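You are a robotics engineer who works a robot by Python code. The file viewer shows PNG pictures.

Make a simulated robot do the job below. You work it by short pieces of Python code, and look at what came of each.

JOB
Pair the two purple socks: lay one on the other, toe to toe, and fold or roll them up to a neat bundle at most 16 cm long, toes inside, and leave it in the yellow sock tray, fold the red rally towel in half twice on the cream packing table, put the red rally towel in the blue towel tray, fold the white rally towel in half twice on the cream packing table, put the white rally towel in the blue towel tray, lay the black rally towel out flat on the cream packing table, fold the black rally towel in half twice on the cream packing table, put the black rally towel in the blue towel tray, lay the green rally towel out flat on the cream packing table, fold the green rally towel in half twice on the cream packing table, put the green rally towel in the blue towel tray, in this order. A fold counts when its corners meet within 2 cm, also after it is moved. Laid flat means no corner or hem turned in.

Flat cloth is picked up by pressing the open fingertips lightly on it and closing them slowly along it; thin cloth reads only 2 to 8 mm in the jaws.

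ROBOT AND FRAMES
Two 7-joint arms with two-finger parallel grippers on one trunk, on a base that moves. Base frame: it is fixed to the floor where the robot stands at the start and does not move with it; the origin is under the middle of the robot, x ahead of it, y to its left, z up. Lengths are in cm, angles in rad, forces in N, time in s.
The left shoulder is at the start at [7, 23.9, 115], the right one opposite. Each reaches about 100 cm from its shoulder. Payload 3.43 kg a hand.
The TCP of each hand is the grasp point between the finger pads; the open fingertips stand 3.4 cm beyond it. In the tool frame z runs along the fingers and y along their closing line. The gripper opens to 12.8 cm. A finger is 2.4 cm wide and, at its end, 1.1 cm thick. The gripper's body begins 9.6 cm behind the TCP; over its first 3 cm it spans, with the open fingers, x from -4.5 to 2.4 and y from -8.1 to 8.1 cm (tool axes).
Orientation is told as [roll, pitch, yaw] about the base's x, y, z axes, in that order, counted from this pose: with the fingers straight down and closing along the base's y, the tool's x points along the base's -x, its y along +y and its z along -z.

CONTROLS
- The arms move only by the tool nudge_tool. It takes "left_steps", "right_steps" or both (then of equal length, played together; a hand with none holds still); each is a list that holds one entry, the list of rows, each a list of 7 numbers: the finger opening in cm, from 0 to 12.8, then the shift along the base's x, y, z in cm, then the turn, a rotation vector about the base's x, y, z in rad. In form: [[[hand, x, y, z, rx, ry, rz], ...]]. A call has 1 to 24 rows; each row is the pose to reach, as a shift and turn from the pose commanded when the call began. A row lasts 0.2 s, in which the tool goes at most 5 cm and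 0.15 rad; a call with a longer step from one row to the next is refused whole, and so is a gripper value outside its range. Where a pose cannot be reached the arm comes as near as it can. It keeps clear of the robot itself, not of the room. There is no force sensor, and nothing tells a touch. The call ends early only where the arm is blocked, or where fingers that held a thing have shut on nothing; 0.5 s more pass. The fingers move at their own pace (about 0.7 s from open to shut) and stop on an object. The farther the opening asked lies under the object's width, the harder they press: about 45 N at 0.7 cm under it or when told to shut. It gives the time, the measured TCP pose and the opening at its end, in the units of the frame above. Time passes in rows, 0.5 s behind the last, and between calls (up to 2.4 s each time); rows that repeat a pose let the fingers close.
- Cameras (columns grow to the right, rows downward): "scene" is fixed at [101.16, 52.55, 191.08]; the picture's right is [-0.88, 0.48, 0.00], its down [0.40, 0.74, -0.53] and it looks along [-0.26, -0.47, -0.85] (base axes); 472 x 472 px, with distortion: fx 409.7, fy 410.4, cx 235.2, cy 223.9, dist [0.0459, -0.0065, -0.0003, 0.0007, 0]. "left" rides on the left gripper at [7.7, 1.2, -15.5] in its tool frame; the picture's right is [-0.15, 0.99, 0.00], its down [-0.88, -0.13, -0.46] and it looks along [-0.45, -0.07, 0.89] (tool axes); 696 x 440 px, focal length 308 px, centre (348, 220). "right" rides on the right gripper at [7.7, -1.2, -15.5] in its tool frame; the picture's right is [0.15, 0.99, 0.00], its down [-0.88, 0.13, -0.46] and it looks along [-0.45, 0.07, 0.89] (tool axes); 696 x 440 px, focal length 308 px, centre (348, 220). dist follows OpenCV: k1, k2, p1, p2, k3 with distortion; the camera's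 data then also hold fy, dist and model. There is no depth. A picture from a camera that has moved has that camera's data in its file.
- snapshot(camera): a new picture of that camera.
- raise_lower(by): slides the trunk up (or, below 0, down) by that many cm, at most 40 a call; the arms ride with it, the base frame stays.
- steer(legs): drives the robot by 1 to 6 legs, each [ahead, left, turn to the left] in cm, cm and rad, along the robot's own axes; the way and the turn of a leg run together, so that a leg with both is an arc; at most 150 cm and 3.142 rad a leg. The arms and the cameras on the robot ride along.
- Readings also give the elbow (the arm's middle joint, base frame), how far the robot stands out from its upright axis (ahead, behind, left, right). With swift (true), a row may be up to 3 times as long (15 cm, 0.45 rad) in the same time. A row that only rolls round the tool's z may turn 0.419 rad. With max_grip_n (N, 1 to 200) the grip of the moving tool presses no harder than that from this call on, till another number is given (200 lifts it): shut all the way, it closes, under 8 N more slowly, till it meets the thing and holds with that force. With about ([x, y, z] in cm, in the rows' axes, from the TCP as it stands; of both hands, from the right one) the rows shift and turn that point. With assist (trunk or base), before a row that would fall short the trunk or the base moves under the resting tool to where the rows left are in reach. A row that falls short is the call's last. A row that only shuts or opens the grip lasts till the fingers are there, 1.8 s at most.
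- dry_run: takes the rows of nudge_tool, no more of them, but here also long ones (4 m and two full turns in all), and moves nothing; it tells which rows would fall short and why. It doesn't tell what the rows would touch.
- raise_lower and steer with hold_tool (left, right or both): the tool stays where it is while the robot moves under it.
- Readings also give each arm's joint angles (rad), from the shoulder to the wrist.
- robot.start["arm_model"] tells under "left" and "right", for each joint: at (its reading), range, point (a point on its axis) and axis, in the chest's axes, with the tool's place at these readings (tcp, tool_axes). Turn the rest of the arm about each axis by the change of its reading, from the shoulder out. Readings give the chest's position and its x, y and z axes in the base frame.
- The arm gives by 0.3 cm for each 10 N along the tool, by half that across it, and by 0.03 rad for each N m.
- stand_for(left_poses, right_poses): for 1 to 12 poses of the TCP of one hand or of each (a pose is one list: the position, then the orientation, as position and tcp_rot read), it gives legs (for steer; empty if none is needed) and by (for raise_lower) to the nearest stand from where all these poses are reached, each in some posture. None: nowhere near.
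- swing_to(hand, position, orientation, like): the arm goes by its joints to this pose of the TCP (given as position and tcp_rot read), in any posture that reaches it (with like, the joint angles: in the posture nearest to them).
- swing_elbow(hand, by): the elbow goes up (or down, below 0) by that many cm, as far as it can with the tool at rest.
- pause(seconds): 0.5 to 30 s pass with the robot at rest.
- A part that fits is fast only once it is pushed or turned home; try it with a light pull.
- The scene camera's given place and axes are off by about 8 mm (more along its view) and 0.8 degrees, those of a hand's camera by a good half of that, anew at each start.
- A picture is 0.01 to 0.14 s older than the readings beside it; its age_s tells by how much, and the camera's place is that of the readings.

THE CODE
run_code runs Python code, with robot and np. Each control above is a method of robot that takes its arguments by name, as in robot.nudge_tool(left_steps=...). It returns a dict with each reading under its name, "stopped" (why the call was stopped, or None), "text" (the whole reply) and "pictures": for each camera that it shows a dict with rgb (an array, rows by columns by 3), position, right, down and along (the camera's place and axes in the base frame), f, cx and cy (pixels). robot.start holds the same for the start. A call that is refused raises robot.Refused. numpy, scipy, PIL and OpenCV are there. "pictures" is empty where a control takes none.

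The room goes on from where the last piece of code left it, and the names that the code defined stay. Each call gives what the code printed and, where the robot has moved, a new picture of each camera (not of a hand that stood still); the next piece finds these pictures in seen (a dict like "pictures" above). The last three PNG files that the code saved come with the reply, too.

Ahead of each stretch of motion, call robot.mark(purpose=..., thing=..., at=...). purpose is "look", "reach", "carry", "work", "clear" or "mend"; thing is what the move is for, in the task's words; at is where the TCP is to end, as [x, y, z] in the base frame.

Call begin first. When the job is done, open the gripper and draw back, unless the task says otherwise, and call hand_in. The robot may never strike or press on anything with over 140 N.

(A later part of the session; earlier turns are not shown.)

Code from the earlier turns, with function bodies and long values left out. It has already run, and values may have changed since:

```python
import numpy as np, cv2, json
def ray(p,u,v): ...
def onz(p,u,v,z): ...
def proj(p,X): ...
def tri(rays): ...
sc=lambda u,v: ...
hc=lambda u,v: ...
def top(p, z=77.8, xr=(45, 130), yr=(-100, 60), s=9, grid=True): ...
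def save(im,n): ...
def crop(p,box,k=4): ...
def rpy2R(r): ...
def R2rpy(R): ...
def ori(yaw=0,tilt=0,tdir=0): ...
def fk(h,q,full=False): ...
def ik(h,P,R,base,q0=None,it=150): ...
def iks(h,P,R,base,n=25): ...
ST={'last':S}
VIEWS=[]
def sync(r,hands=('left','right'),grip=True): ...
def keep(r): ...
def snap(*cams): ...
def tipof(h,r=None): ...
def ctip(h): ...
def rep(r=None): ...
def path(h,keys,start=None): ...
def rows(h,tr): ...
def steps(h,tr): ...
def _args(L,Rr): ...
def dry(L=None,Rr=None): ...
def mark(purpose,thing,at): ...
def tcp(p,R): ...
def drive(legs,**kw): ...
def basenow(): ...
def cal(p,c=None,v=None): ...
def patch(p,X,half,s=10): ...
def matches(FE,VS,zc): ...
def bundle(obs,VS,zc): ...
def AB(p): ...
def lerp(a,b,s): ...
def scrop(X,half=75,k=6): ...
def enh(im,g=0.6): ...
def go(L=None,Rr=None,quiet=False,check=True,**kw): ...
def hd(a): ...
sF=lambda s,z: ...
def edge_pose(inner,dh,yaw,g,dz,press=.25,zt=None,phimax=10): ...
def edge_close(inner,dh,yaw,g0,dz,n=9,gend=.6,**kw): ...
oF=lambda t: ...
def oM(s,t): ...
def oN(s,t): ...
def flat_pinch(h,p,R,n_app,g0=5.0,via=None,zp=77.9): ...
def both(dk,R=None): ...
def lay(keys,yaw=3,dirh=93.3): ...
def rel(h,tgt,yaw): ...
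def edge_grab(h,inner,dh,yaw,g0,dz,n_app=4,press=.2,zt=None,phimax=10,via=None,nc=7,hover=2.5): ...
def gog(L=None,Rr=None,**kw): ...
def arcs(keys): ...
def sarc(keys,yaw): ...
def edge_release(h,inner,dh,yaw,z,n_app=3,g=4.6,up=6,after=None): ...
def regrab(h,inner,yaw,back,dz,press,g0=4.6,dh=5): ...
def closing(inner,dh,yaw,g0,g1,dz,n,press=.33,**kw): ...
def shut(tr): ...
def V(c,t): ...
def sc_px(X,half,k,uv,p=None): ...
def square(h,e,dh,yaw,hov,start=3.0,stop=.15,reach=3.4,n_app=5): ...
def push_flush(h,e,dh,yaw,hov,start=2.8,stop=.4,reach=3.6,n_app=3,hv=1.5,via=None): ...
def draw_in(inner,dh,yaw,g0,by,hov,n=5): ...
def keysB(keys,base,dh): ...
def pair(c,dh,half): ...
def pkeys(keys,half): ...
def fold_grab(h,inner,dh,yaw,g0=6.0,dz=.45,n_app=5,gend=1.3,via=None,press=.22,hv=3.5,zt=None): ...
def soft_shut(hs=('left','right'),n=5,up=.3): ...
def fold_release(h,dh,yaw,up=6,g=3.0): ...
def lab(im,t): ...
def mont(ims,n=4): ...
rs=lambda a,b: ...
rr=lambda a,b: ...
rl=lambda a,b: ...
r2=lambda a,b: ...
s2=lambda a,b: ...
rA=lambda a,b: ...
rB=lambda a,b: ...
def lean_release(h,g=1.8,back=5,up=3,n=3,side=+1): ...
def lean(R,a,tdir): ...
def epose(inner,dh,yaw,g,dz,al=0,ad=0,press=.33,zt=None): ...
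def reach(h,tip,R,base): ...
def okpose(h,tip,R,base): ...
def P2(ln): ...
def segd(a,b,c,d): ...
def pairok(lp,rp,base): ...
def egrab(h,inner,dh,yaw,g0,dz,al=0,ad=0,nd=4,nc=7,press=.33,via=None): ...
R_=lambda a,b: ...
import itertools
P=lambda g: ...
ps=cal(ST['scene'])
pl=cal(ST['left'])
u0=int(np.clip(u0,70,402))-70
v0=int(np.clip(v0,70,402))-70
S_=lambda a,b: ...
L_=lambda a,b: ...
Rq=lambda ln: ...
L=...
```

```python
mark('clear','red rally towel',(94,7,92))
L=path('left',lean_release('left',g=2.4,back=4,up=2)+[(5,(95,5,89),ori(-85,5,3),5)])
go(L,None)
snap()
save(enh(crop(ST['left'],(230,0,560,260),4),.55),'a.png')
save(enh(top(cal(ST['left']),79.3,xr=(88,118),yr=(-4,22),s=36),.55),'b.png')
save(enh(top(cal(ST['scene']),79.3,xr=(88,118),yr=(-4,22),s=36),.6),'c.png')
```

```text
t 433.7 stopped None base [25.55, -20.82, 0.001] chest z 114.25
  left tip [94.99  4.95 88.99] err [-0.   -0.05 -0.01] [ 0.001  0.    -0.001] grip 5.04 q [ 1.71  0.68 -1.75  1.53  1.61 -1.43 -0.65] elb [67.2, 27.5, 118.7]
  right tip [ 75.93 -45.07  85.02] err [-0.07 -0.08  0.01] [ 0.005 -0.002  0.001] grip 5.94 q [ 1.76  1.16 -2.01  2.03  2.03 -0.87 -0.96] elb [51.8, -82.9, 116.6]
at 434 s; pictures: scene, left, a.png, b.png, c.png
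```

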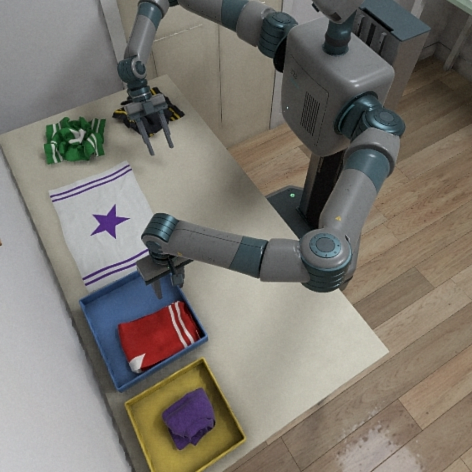

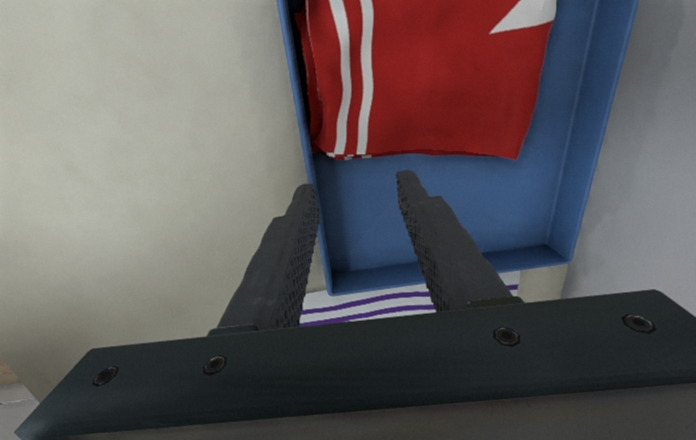

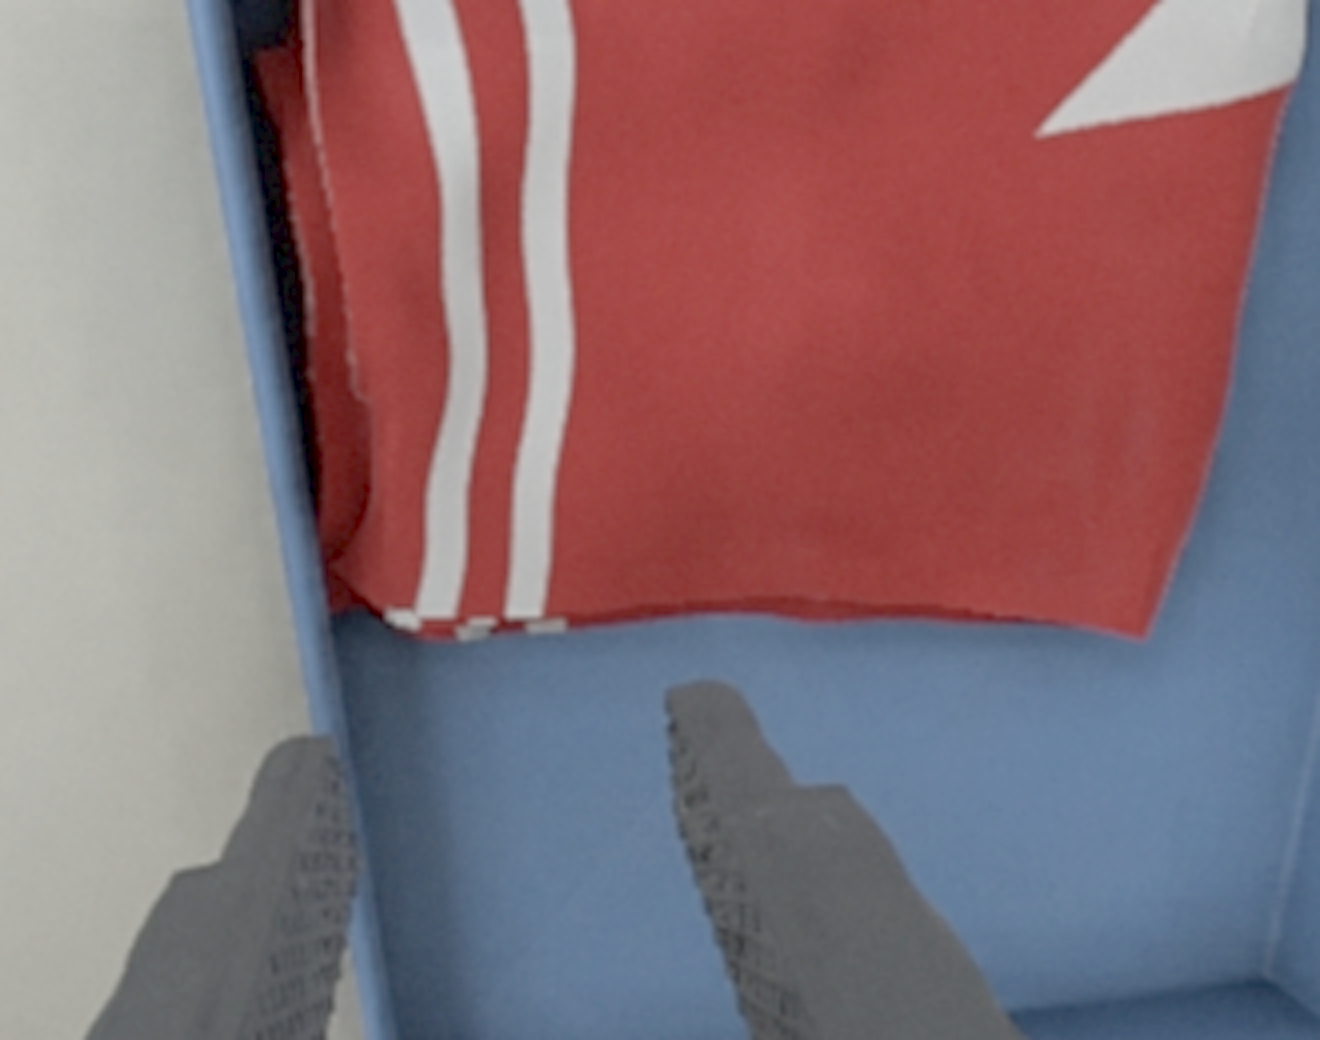

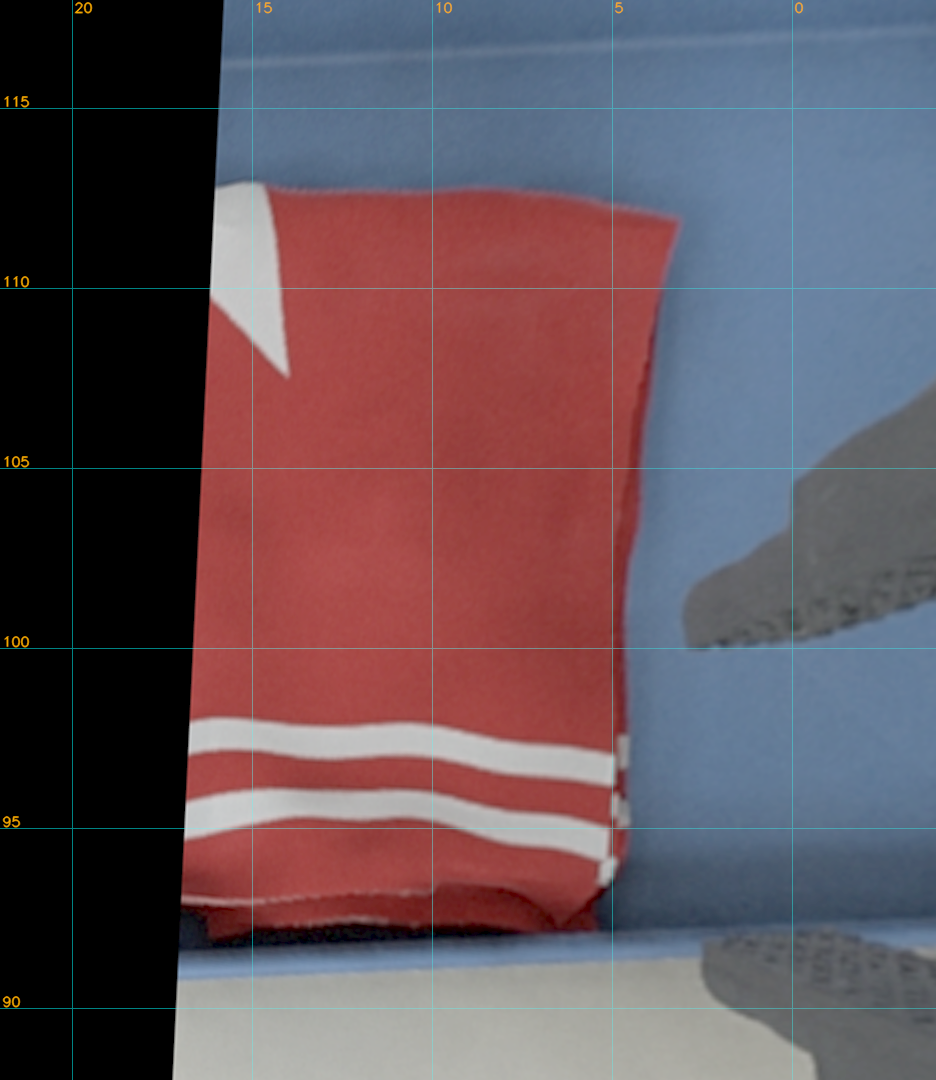

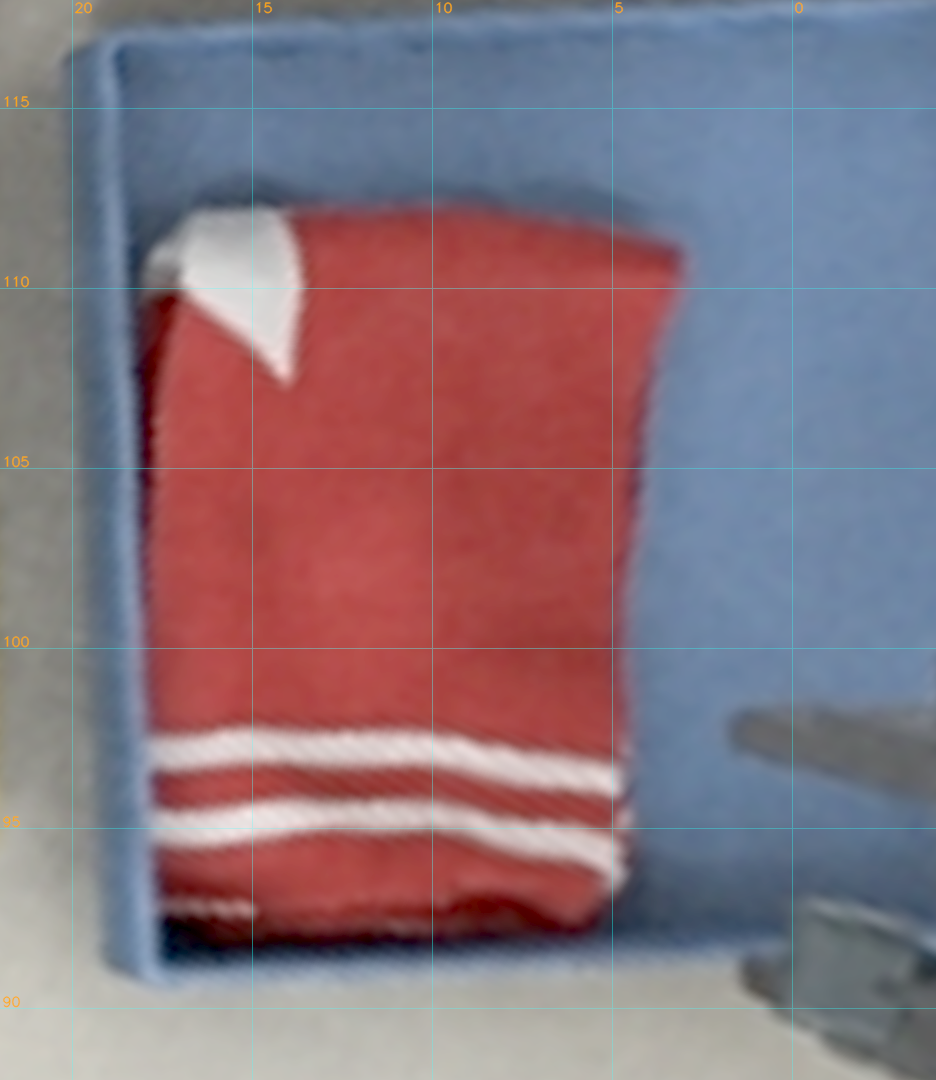

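```python
save(np.hstack([enh(crop(ST['left'],(300,110,380,175),12),.45),cv2.resize(enh(scrop((94,6,79.5),16,24),.5),(780,780))]),'a.png')
```

```text
at 434 s; pictures: a.png
```

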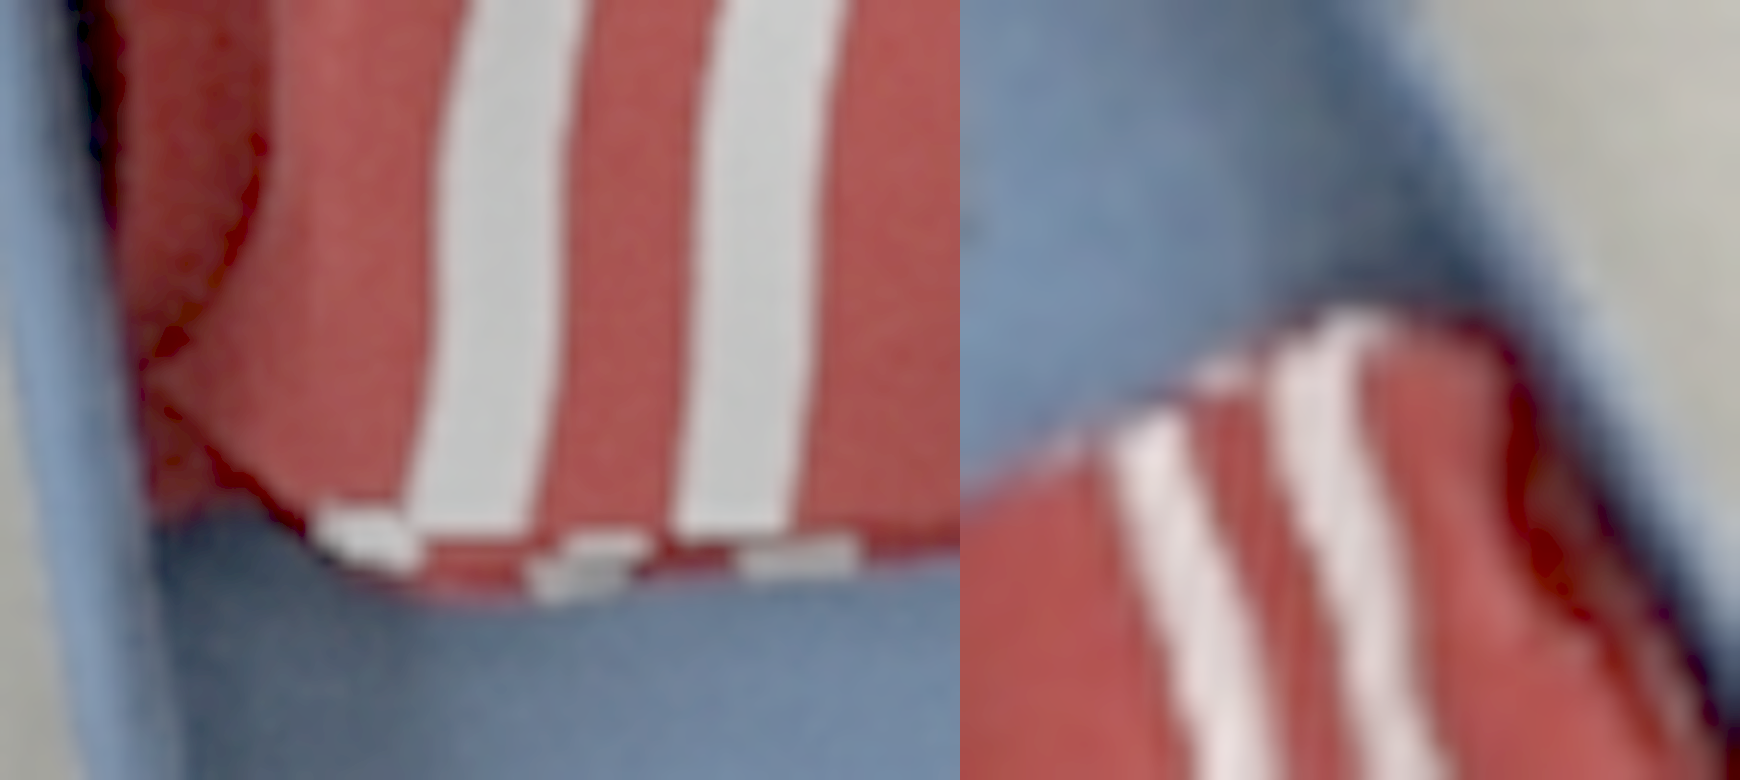

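```python
mark('look','red rally towel',(94,-7,87))
Rr=path('right',[(6,(85,-28,89),ori(90,45,90),7),(8,(94,-4.5,85),ori(90,56,90),7)])
go(None,Rr)
snap('right')
save(np.rot90(enh(crop(ST['right'],(270,110,430,210),9),.5),2).copy(),'a.png')
```

```text
t 437.9 stopped None base [25.55, -20.81, 0.001] chest z 114.15
  left tip [94.99  5.13 89.  ] err [-0.    0.13  0.  ] [ 0.001  0.001 -0.001] grip 5.04 q [ 1.72  0.68 -1.75  1.53  1.61 -1.43 -0.64] elb [67.1, 27.6, 118.7]
  right tip [93.94 -4.63 85.04] err [-0.08 -0.13  0.04] [-0.    -0.005 -0.004] grip 6.84 q [ 1.43  0.28 -1.71  1.3   2.3  -0.62 -1.03] elb [73.7, -53.7, 107.7]
at 438 s; pictures: scene, right, a.png
```

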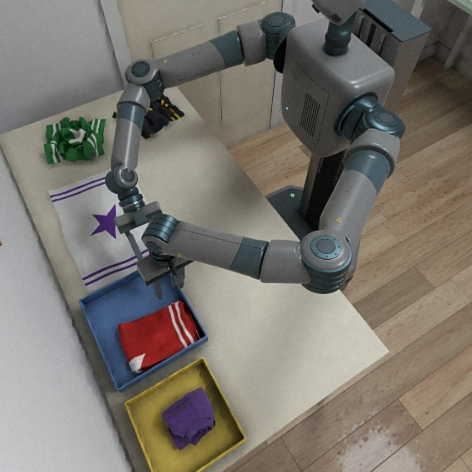

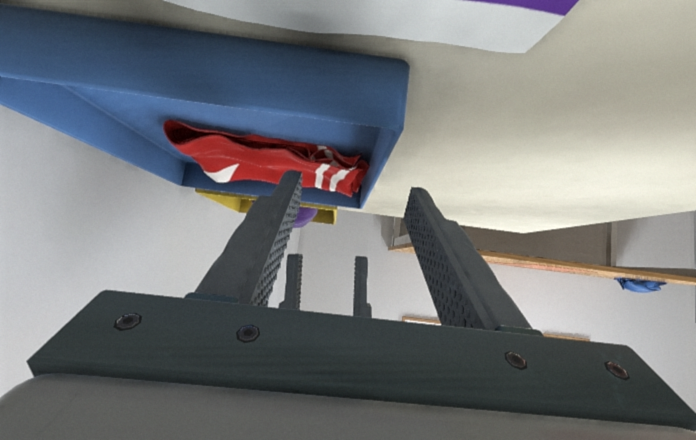

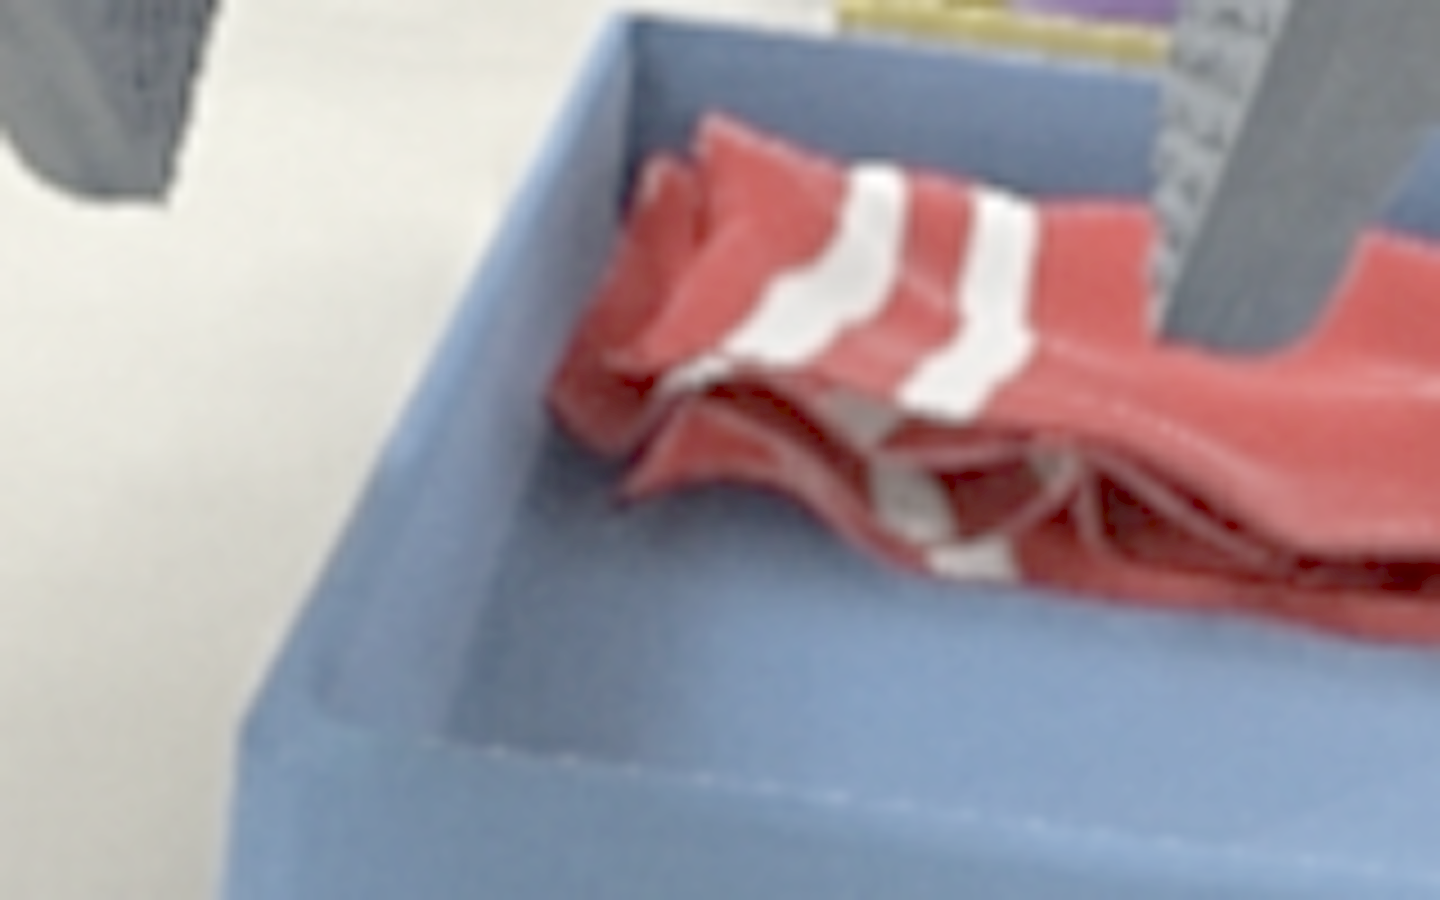

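```python
pr=cal(ST['right']);pl=V('left',433.7)
R_=lambda a,b:ray(pr,429.5-a/9,209.5-b/9)
L_=lambda a,b:ray(pl,300+a/12-.46,110+b/12-.46)
C={}
C['C1'],e=tri([R_(605,360),L_(135,375)]);print(e)
C['C4'],e=tri([R_(550,400),L_(150,520)]);print(e)
o,d=R_(620,500);C['C2']=o+d*(78.55-o[2])/d[2]
o,d=R_(712,402);C['C3']=o+d*(5.5-o[1])/d[1]
print({k:v.round(1) for k,v in C.items()})
print({a+b:round(np.linalg.norm(C[a]-C[b]),2) for a,b in itertools.combinations(C,2)})
o,d=R_(1075,460);print(o+d*(4.8-o[1])/d[1])
save(np.rot90(enh(crop(ST['right'],(300,140,380,185),18),.7),2).copy(),'a.png')
```

```text
[0.09, 0.09]
[0.13, 0.13]
{'C1': array([92.3,  6.7, 80.1]), 'C4': array([92.1,  5.5, 79.9]), 'C2': array([92.8,  6.4, 78.6]), 'C3': array([93.7,  5.5, 80.1])}
{'C1C4': np.float64(1.19), 'C1C2': np.float64(1.64), 'C1C3': np.float64(1.86), 'C4C2': np.float64(1.71), 'C4C3': np.float64(1.7), 'C2C3': np.float64(2.03)}
[97.73828227  4.8        80.28365336]
at 438 s; pictures: a.png
```

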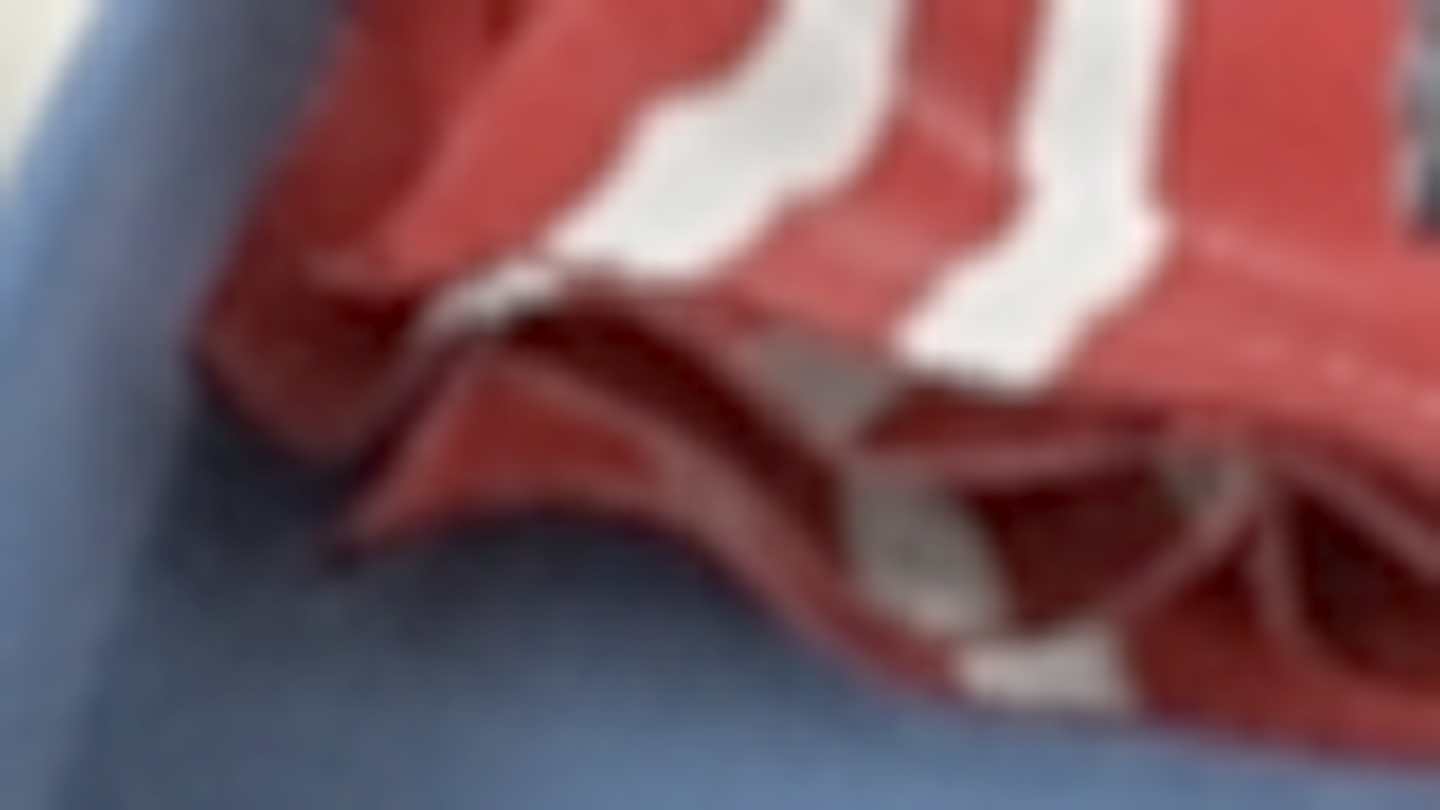

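```python
snap()
rep()
save(ST['scene']['rgb'],'a.png'); save(ST['right']['rgb'],'b.png'); save(ST['left']['rgb'],'c.png')
```

```text
t 437.9 stopped None base [25.55, -20.81, 0.001] chest z 114.15
  left tip [94.99  5.13 89.  ] err [-0.    0.13  0.  ] [ 0.001  0.001 -0.001] grip 5.04 q [ 1.72  0.68 -1.75  1.53  1.61 -1.43 -0.64] elb [67.1, 27.6, 118.7]
  right tip [93.94 -4.63 85.04] err [-0.08 -0.13  0.04] [-0.    -0.005 -0.004] grip 6.84 q [ 1.43  0.28 -1.71  1.3   2.3  -0.62 -1.03] elb [73.7, -53.7, 107.7]
at 438 s; pictures: a.png, b.png, c.png
```

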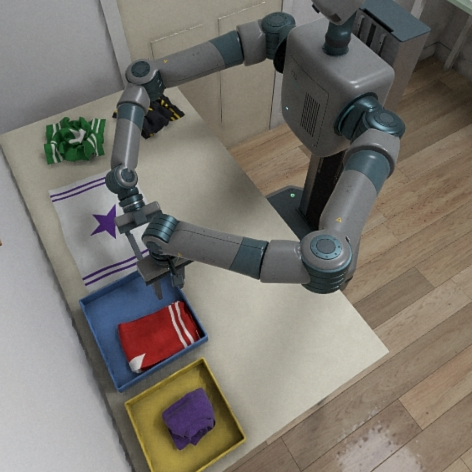

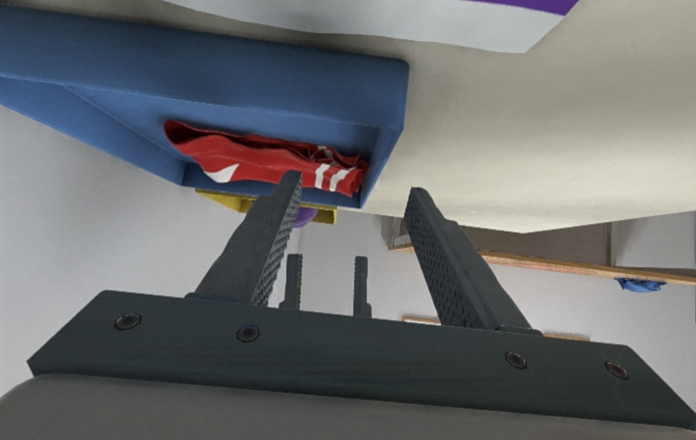

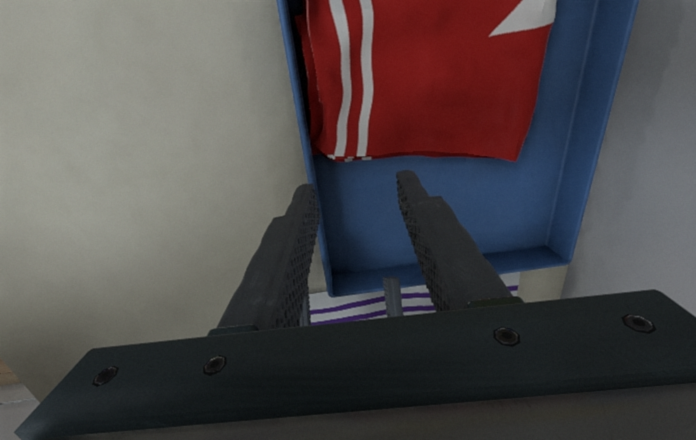

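```python
im=crop(ST['right'],(270,125,390,215),9)
save(enh(im[::-1,::-1].copy(),.55),'a.png')
im=crop(ST['left'],(280,80,400,180),8)
save(enh(im,.55),'b.png')
```

```text
at 438 s; pictures: a.png, b.png
```

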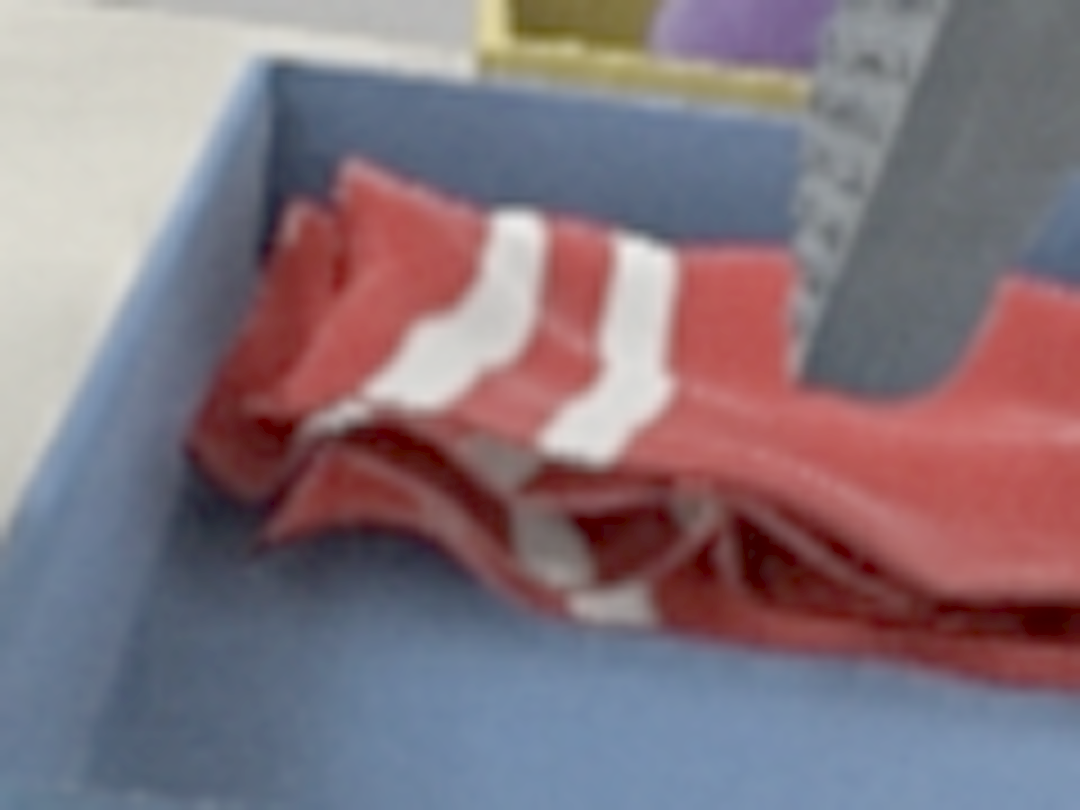

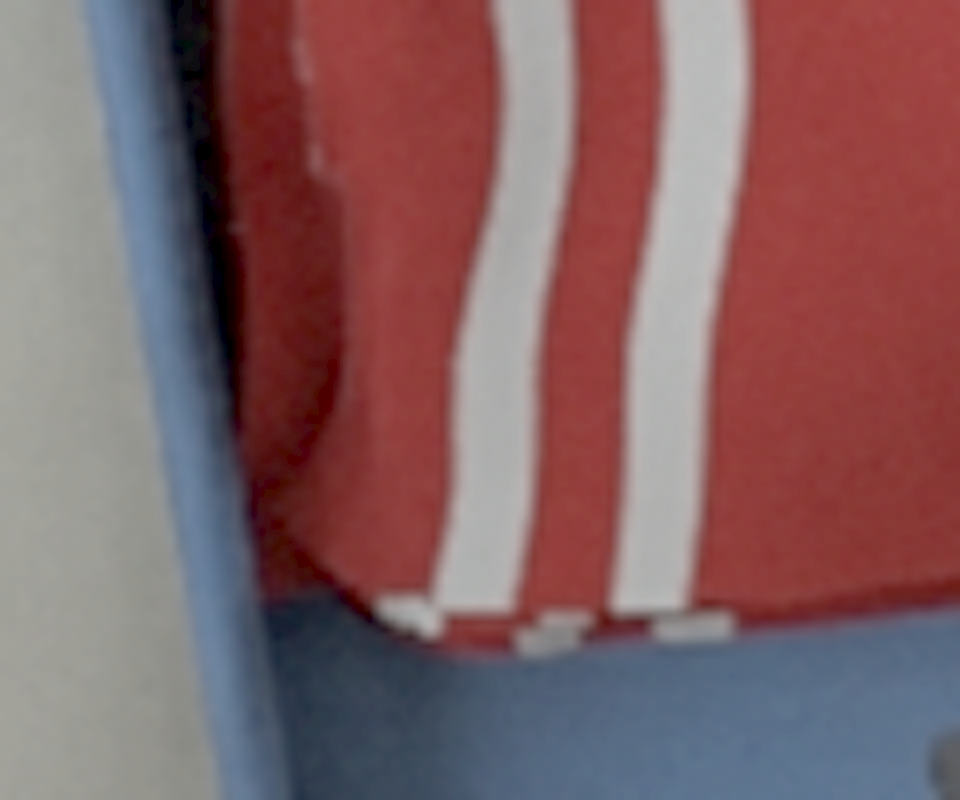

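```python
R=ori(-87,0,0)
mark('work','red rally towel',(98.4,5.9,82.8))
L=path('left',[(4,(99.9,5.9,82.2),R,1.3),(3,(99.2,5.9,80.0),None,None),(3,(98.2,5.9,79.35),None,None)])
go(L)
snap()
im=crop(ST['right'],(270,125,390,215),9)
save(enh(im[::-1,::-1].copy(),.55),'a.png')
```

```text
t 441.0 stopped None base [25.55, -20.81, 0.001] chest z 114.31
  left tip [98.16  5.92 79.36] err [-0.02  0.02  0.01] [-0.     0.007  0.   ] grip 1.14 q [ 1.56  0.58 -1.77  1.25  1.63 -1.38 -0.85] elb [69.8, 23.7, 113.2]
  right tip [93.93 -4.63 85.04] err [-0.09 -0.13  0.04] [-0.    -0.005 -0.004] grip 6.84 q [ 1.43  0.28 -1.71  1.3   2.3  -0.62 -1.04] elb [73.7, -53.6, 107.8]
at 441 s; pictures: scene, left, a.png
```

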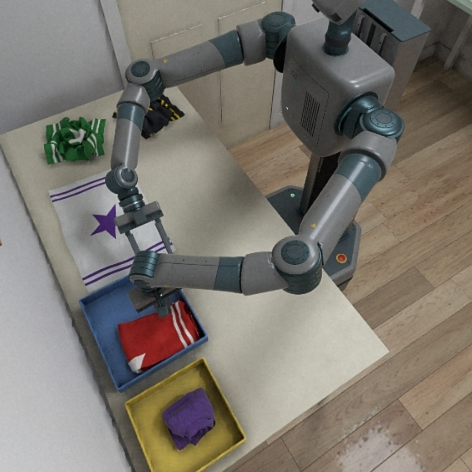

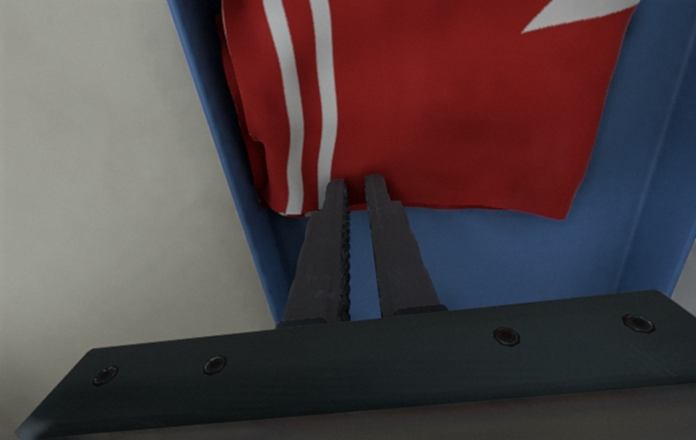

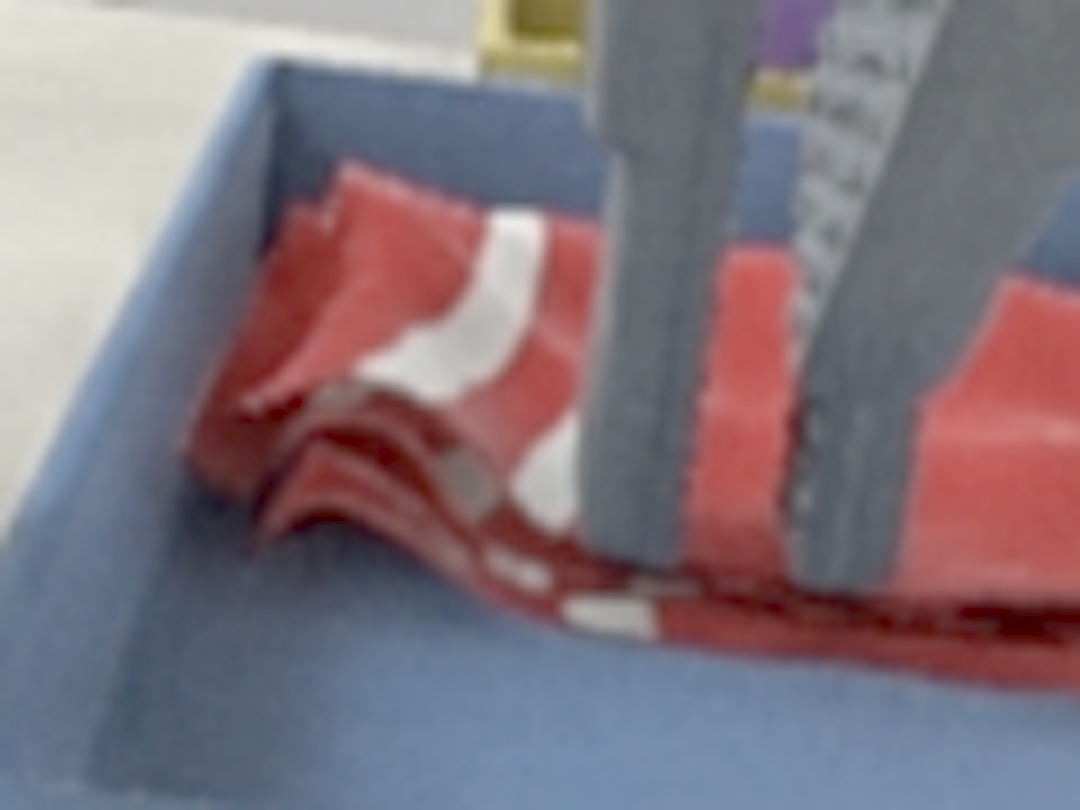

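```python
import linecache
sc=[v for v in VIEWS if v['cam']=='scene']
print(len(sc),[v['t'] for v in sc[:8]])
acc=np.median(np.stack([v['rgb'] for v in sc[:14]]),0).astype(np.uint8)
q=dict(sc[0]);q['rgb']=acc;SC0=cal(q)
save(enh(top(SC0,78.15,xr=(50,125),yr=(-95,5),s=12),.8),'a.png')
print(robot.start.keys())
print(robot.start['text'][:1500])
```

```text
81 [0.0, 2.4, 28.4, 32.3, 36.0, 39.3, 44.7, 50.5]
dict_keys(['stopped', 'text', 't', 'left_position', 'left_tcp_rot', 'left_grip_width', 'left_joint angles', 'left_elbow', 'right_position', 'right_tcp_rot', 'right_grip_width', 'right_joint angles', 'right_elbow', 'trunk travel left (down, up)', 'robot x, y, heading', 'stands out', 'chest position', 'chest axes', 'pictures', 'arm_model'])
t: 0.0
left_position: [59.81, 8.13, 103.16]
left_tcp_rot: [0.0, 0.002, 0.002]
left_grip_width: 12.81
left_joint angles: [1.761, 0.44, -1.522, 1.693, 1.758, -1.676, 1.269]
left_elbow: [46.4, 39.2, 122.8]
right_position: [42.07, -43.12, 104.23]
right_tcp_rot: [0.0, 0.002, -0.002]
right_grip_width: 12.81
right_joint angles: [-0.161, 2.138, 0.162, 2.19, 2.028, -1.236, 0.637]
right_elbow: [13.9, -59.8, 137.7]
trunk travel left (down, up): [-63.1, 30.9]
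robot x, y, heading: [-0.02, 0.09, -0.0]
stands out: [65.0, 30.0, 46.0, 69.0]
chest position: [0.4, -0.14, 115.01]
chest axes: [[1.0, 0.0, -0.0035], [0.0, 1.0, 0.0012], [0.0035, -0.0012, 1.0]]
at 441 s; pictures: a.png
```

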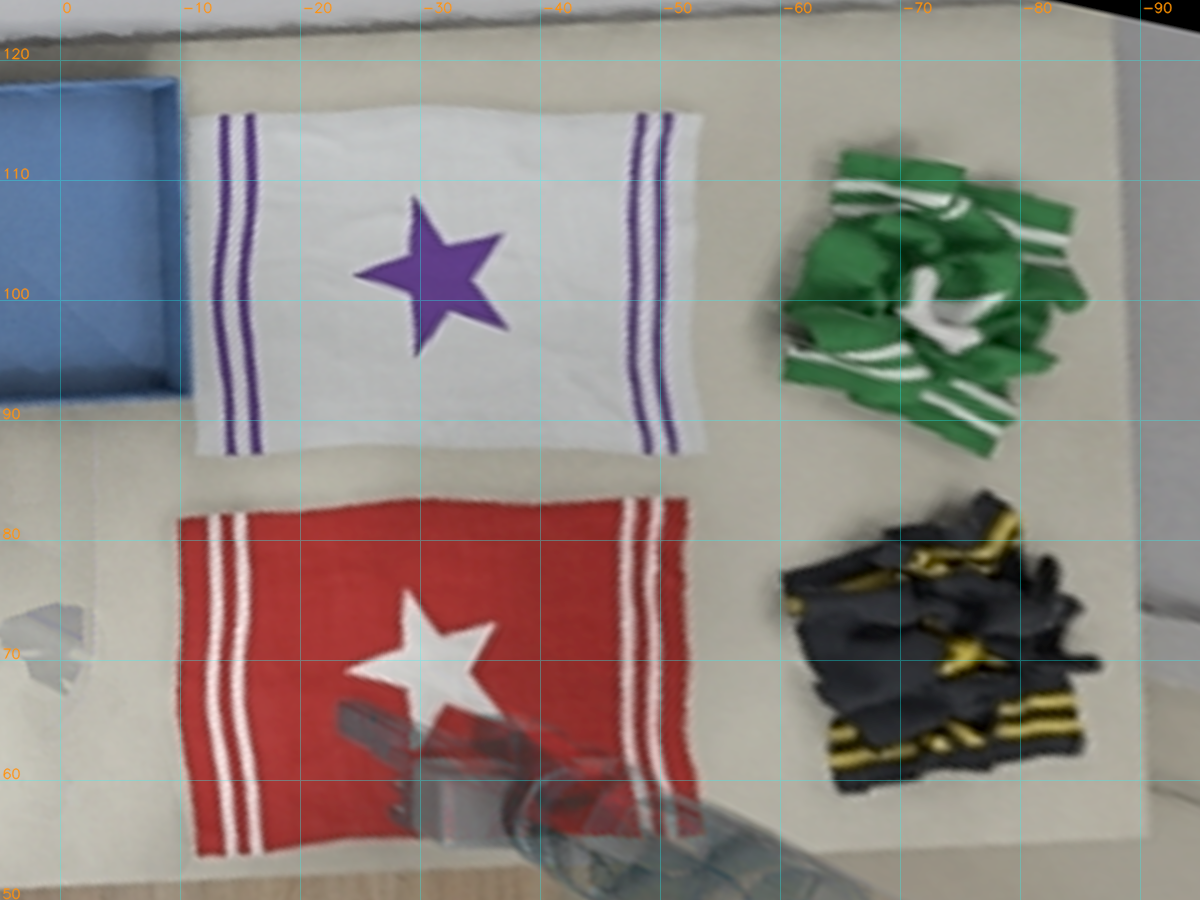

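```python
lv=[v for v in VIEWS if v['cam']=='left']
ts=sorted(set(v['t'] for v in lv));print(ts[-45:])
sel=[t for t in ts if 290<t<400]
ims=[lab(enh(crop(V('left',t),(220,60,500,320),1.3)),t) for t in sel[-20:]]
save(mont(ims,5),'a.png')
rv=[v for v in VIEWS if v['cam']=='right']
tr_=sorted(set(v['t'] for v in rv));sel=[t for t in tr_ if 290<t<400]
ims=[lab(enh(crop(V('right',t),(220,60,500,320),1.3)),t) for t in sel[-20:]]
save(mont(ims,5),'b.png')
```

```text
[238.5, 240.8, 242.5, 244.5, 246.6, 250.0, 252.5, 256.4, 260.4, 265.1, 268.0, 271.4, 280.4, 286.1, 292.3, 297.3, 304.6, 308.2, 324.5, 330.2, 333.0, 337.2, 342.0, 346.2, 351.0, 356.5, 362.5, 367.0, 372.2, 373.8, 377.3, 384.1, 397.4, 401.2, 402.6, 406.1, 409.9, 414.1, 417.2, 421.0, 425.6, 430.7, 433.7, 437.9, 441.0]
at 441 s; pictures: a.png, b.png
```

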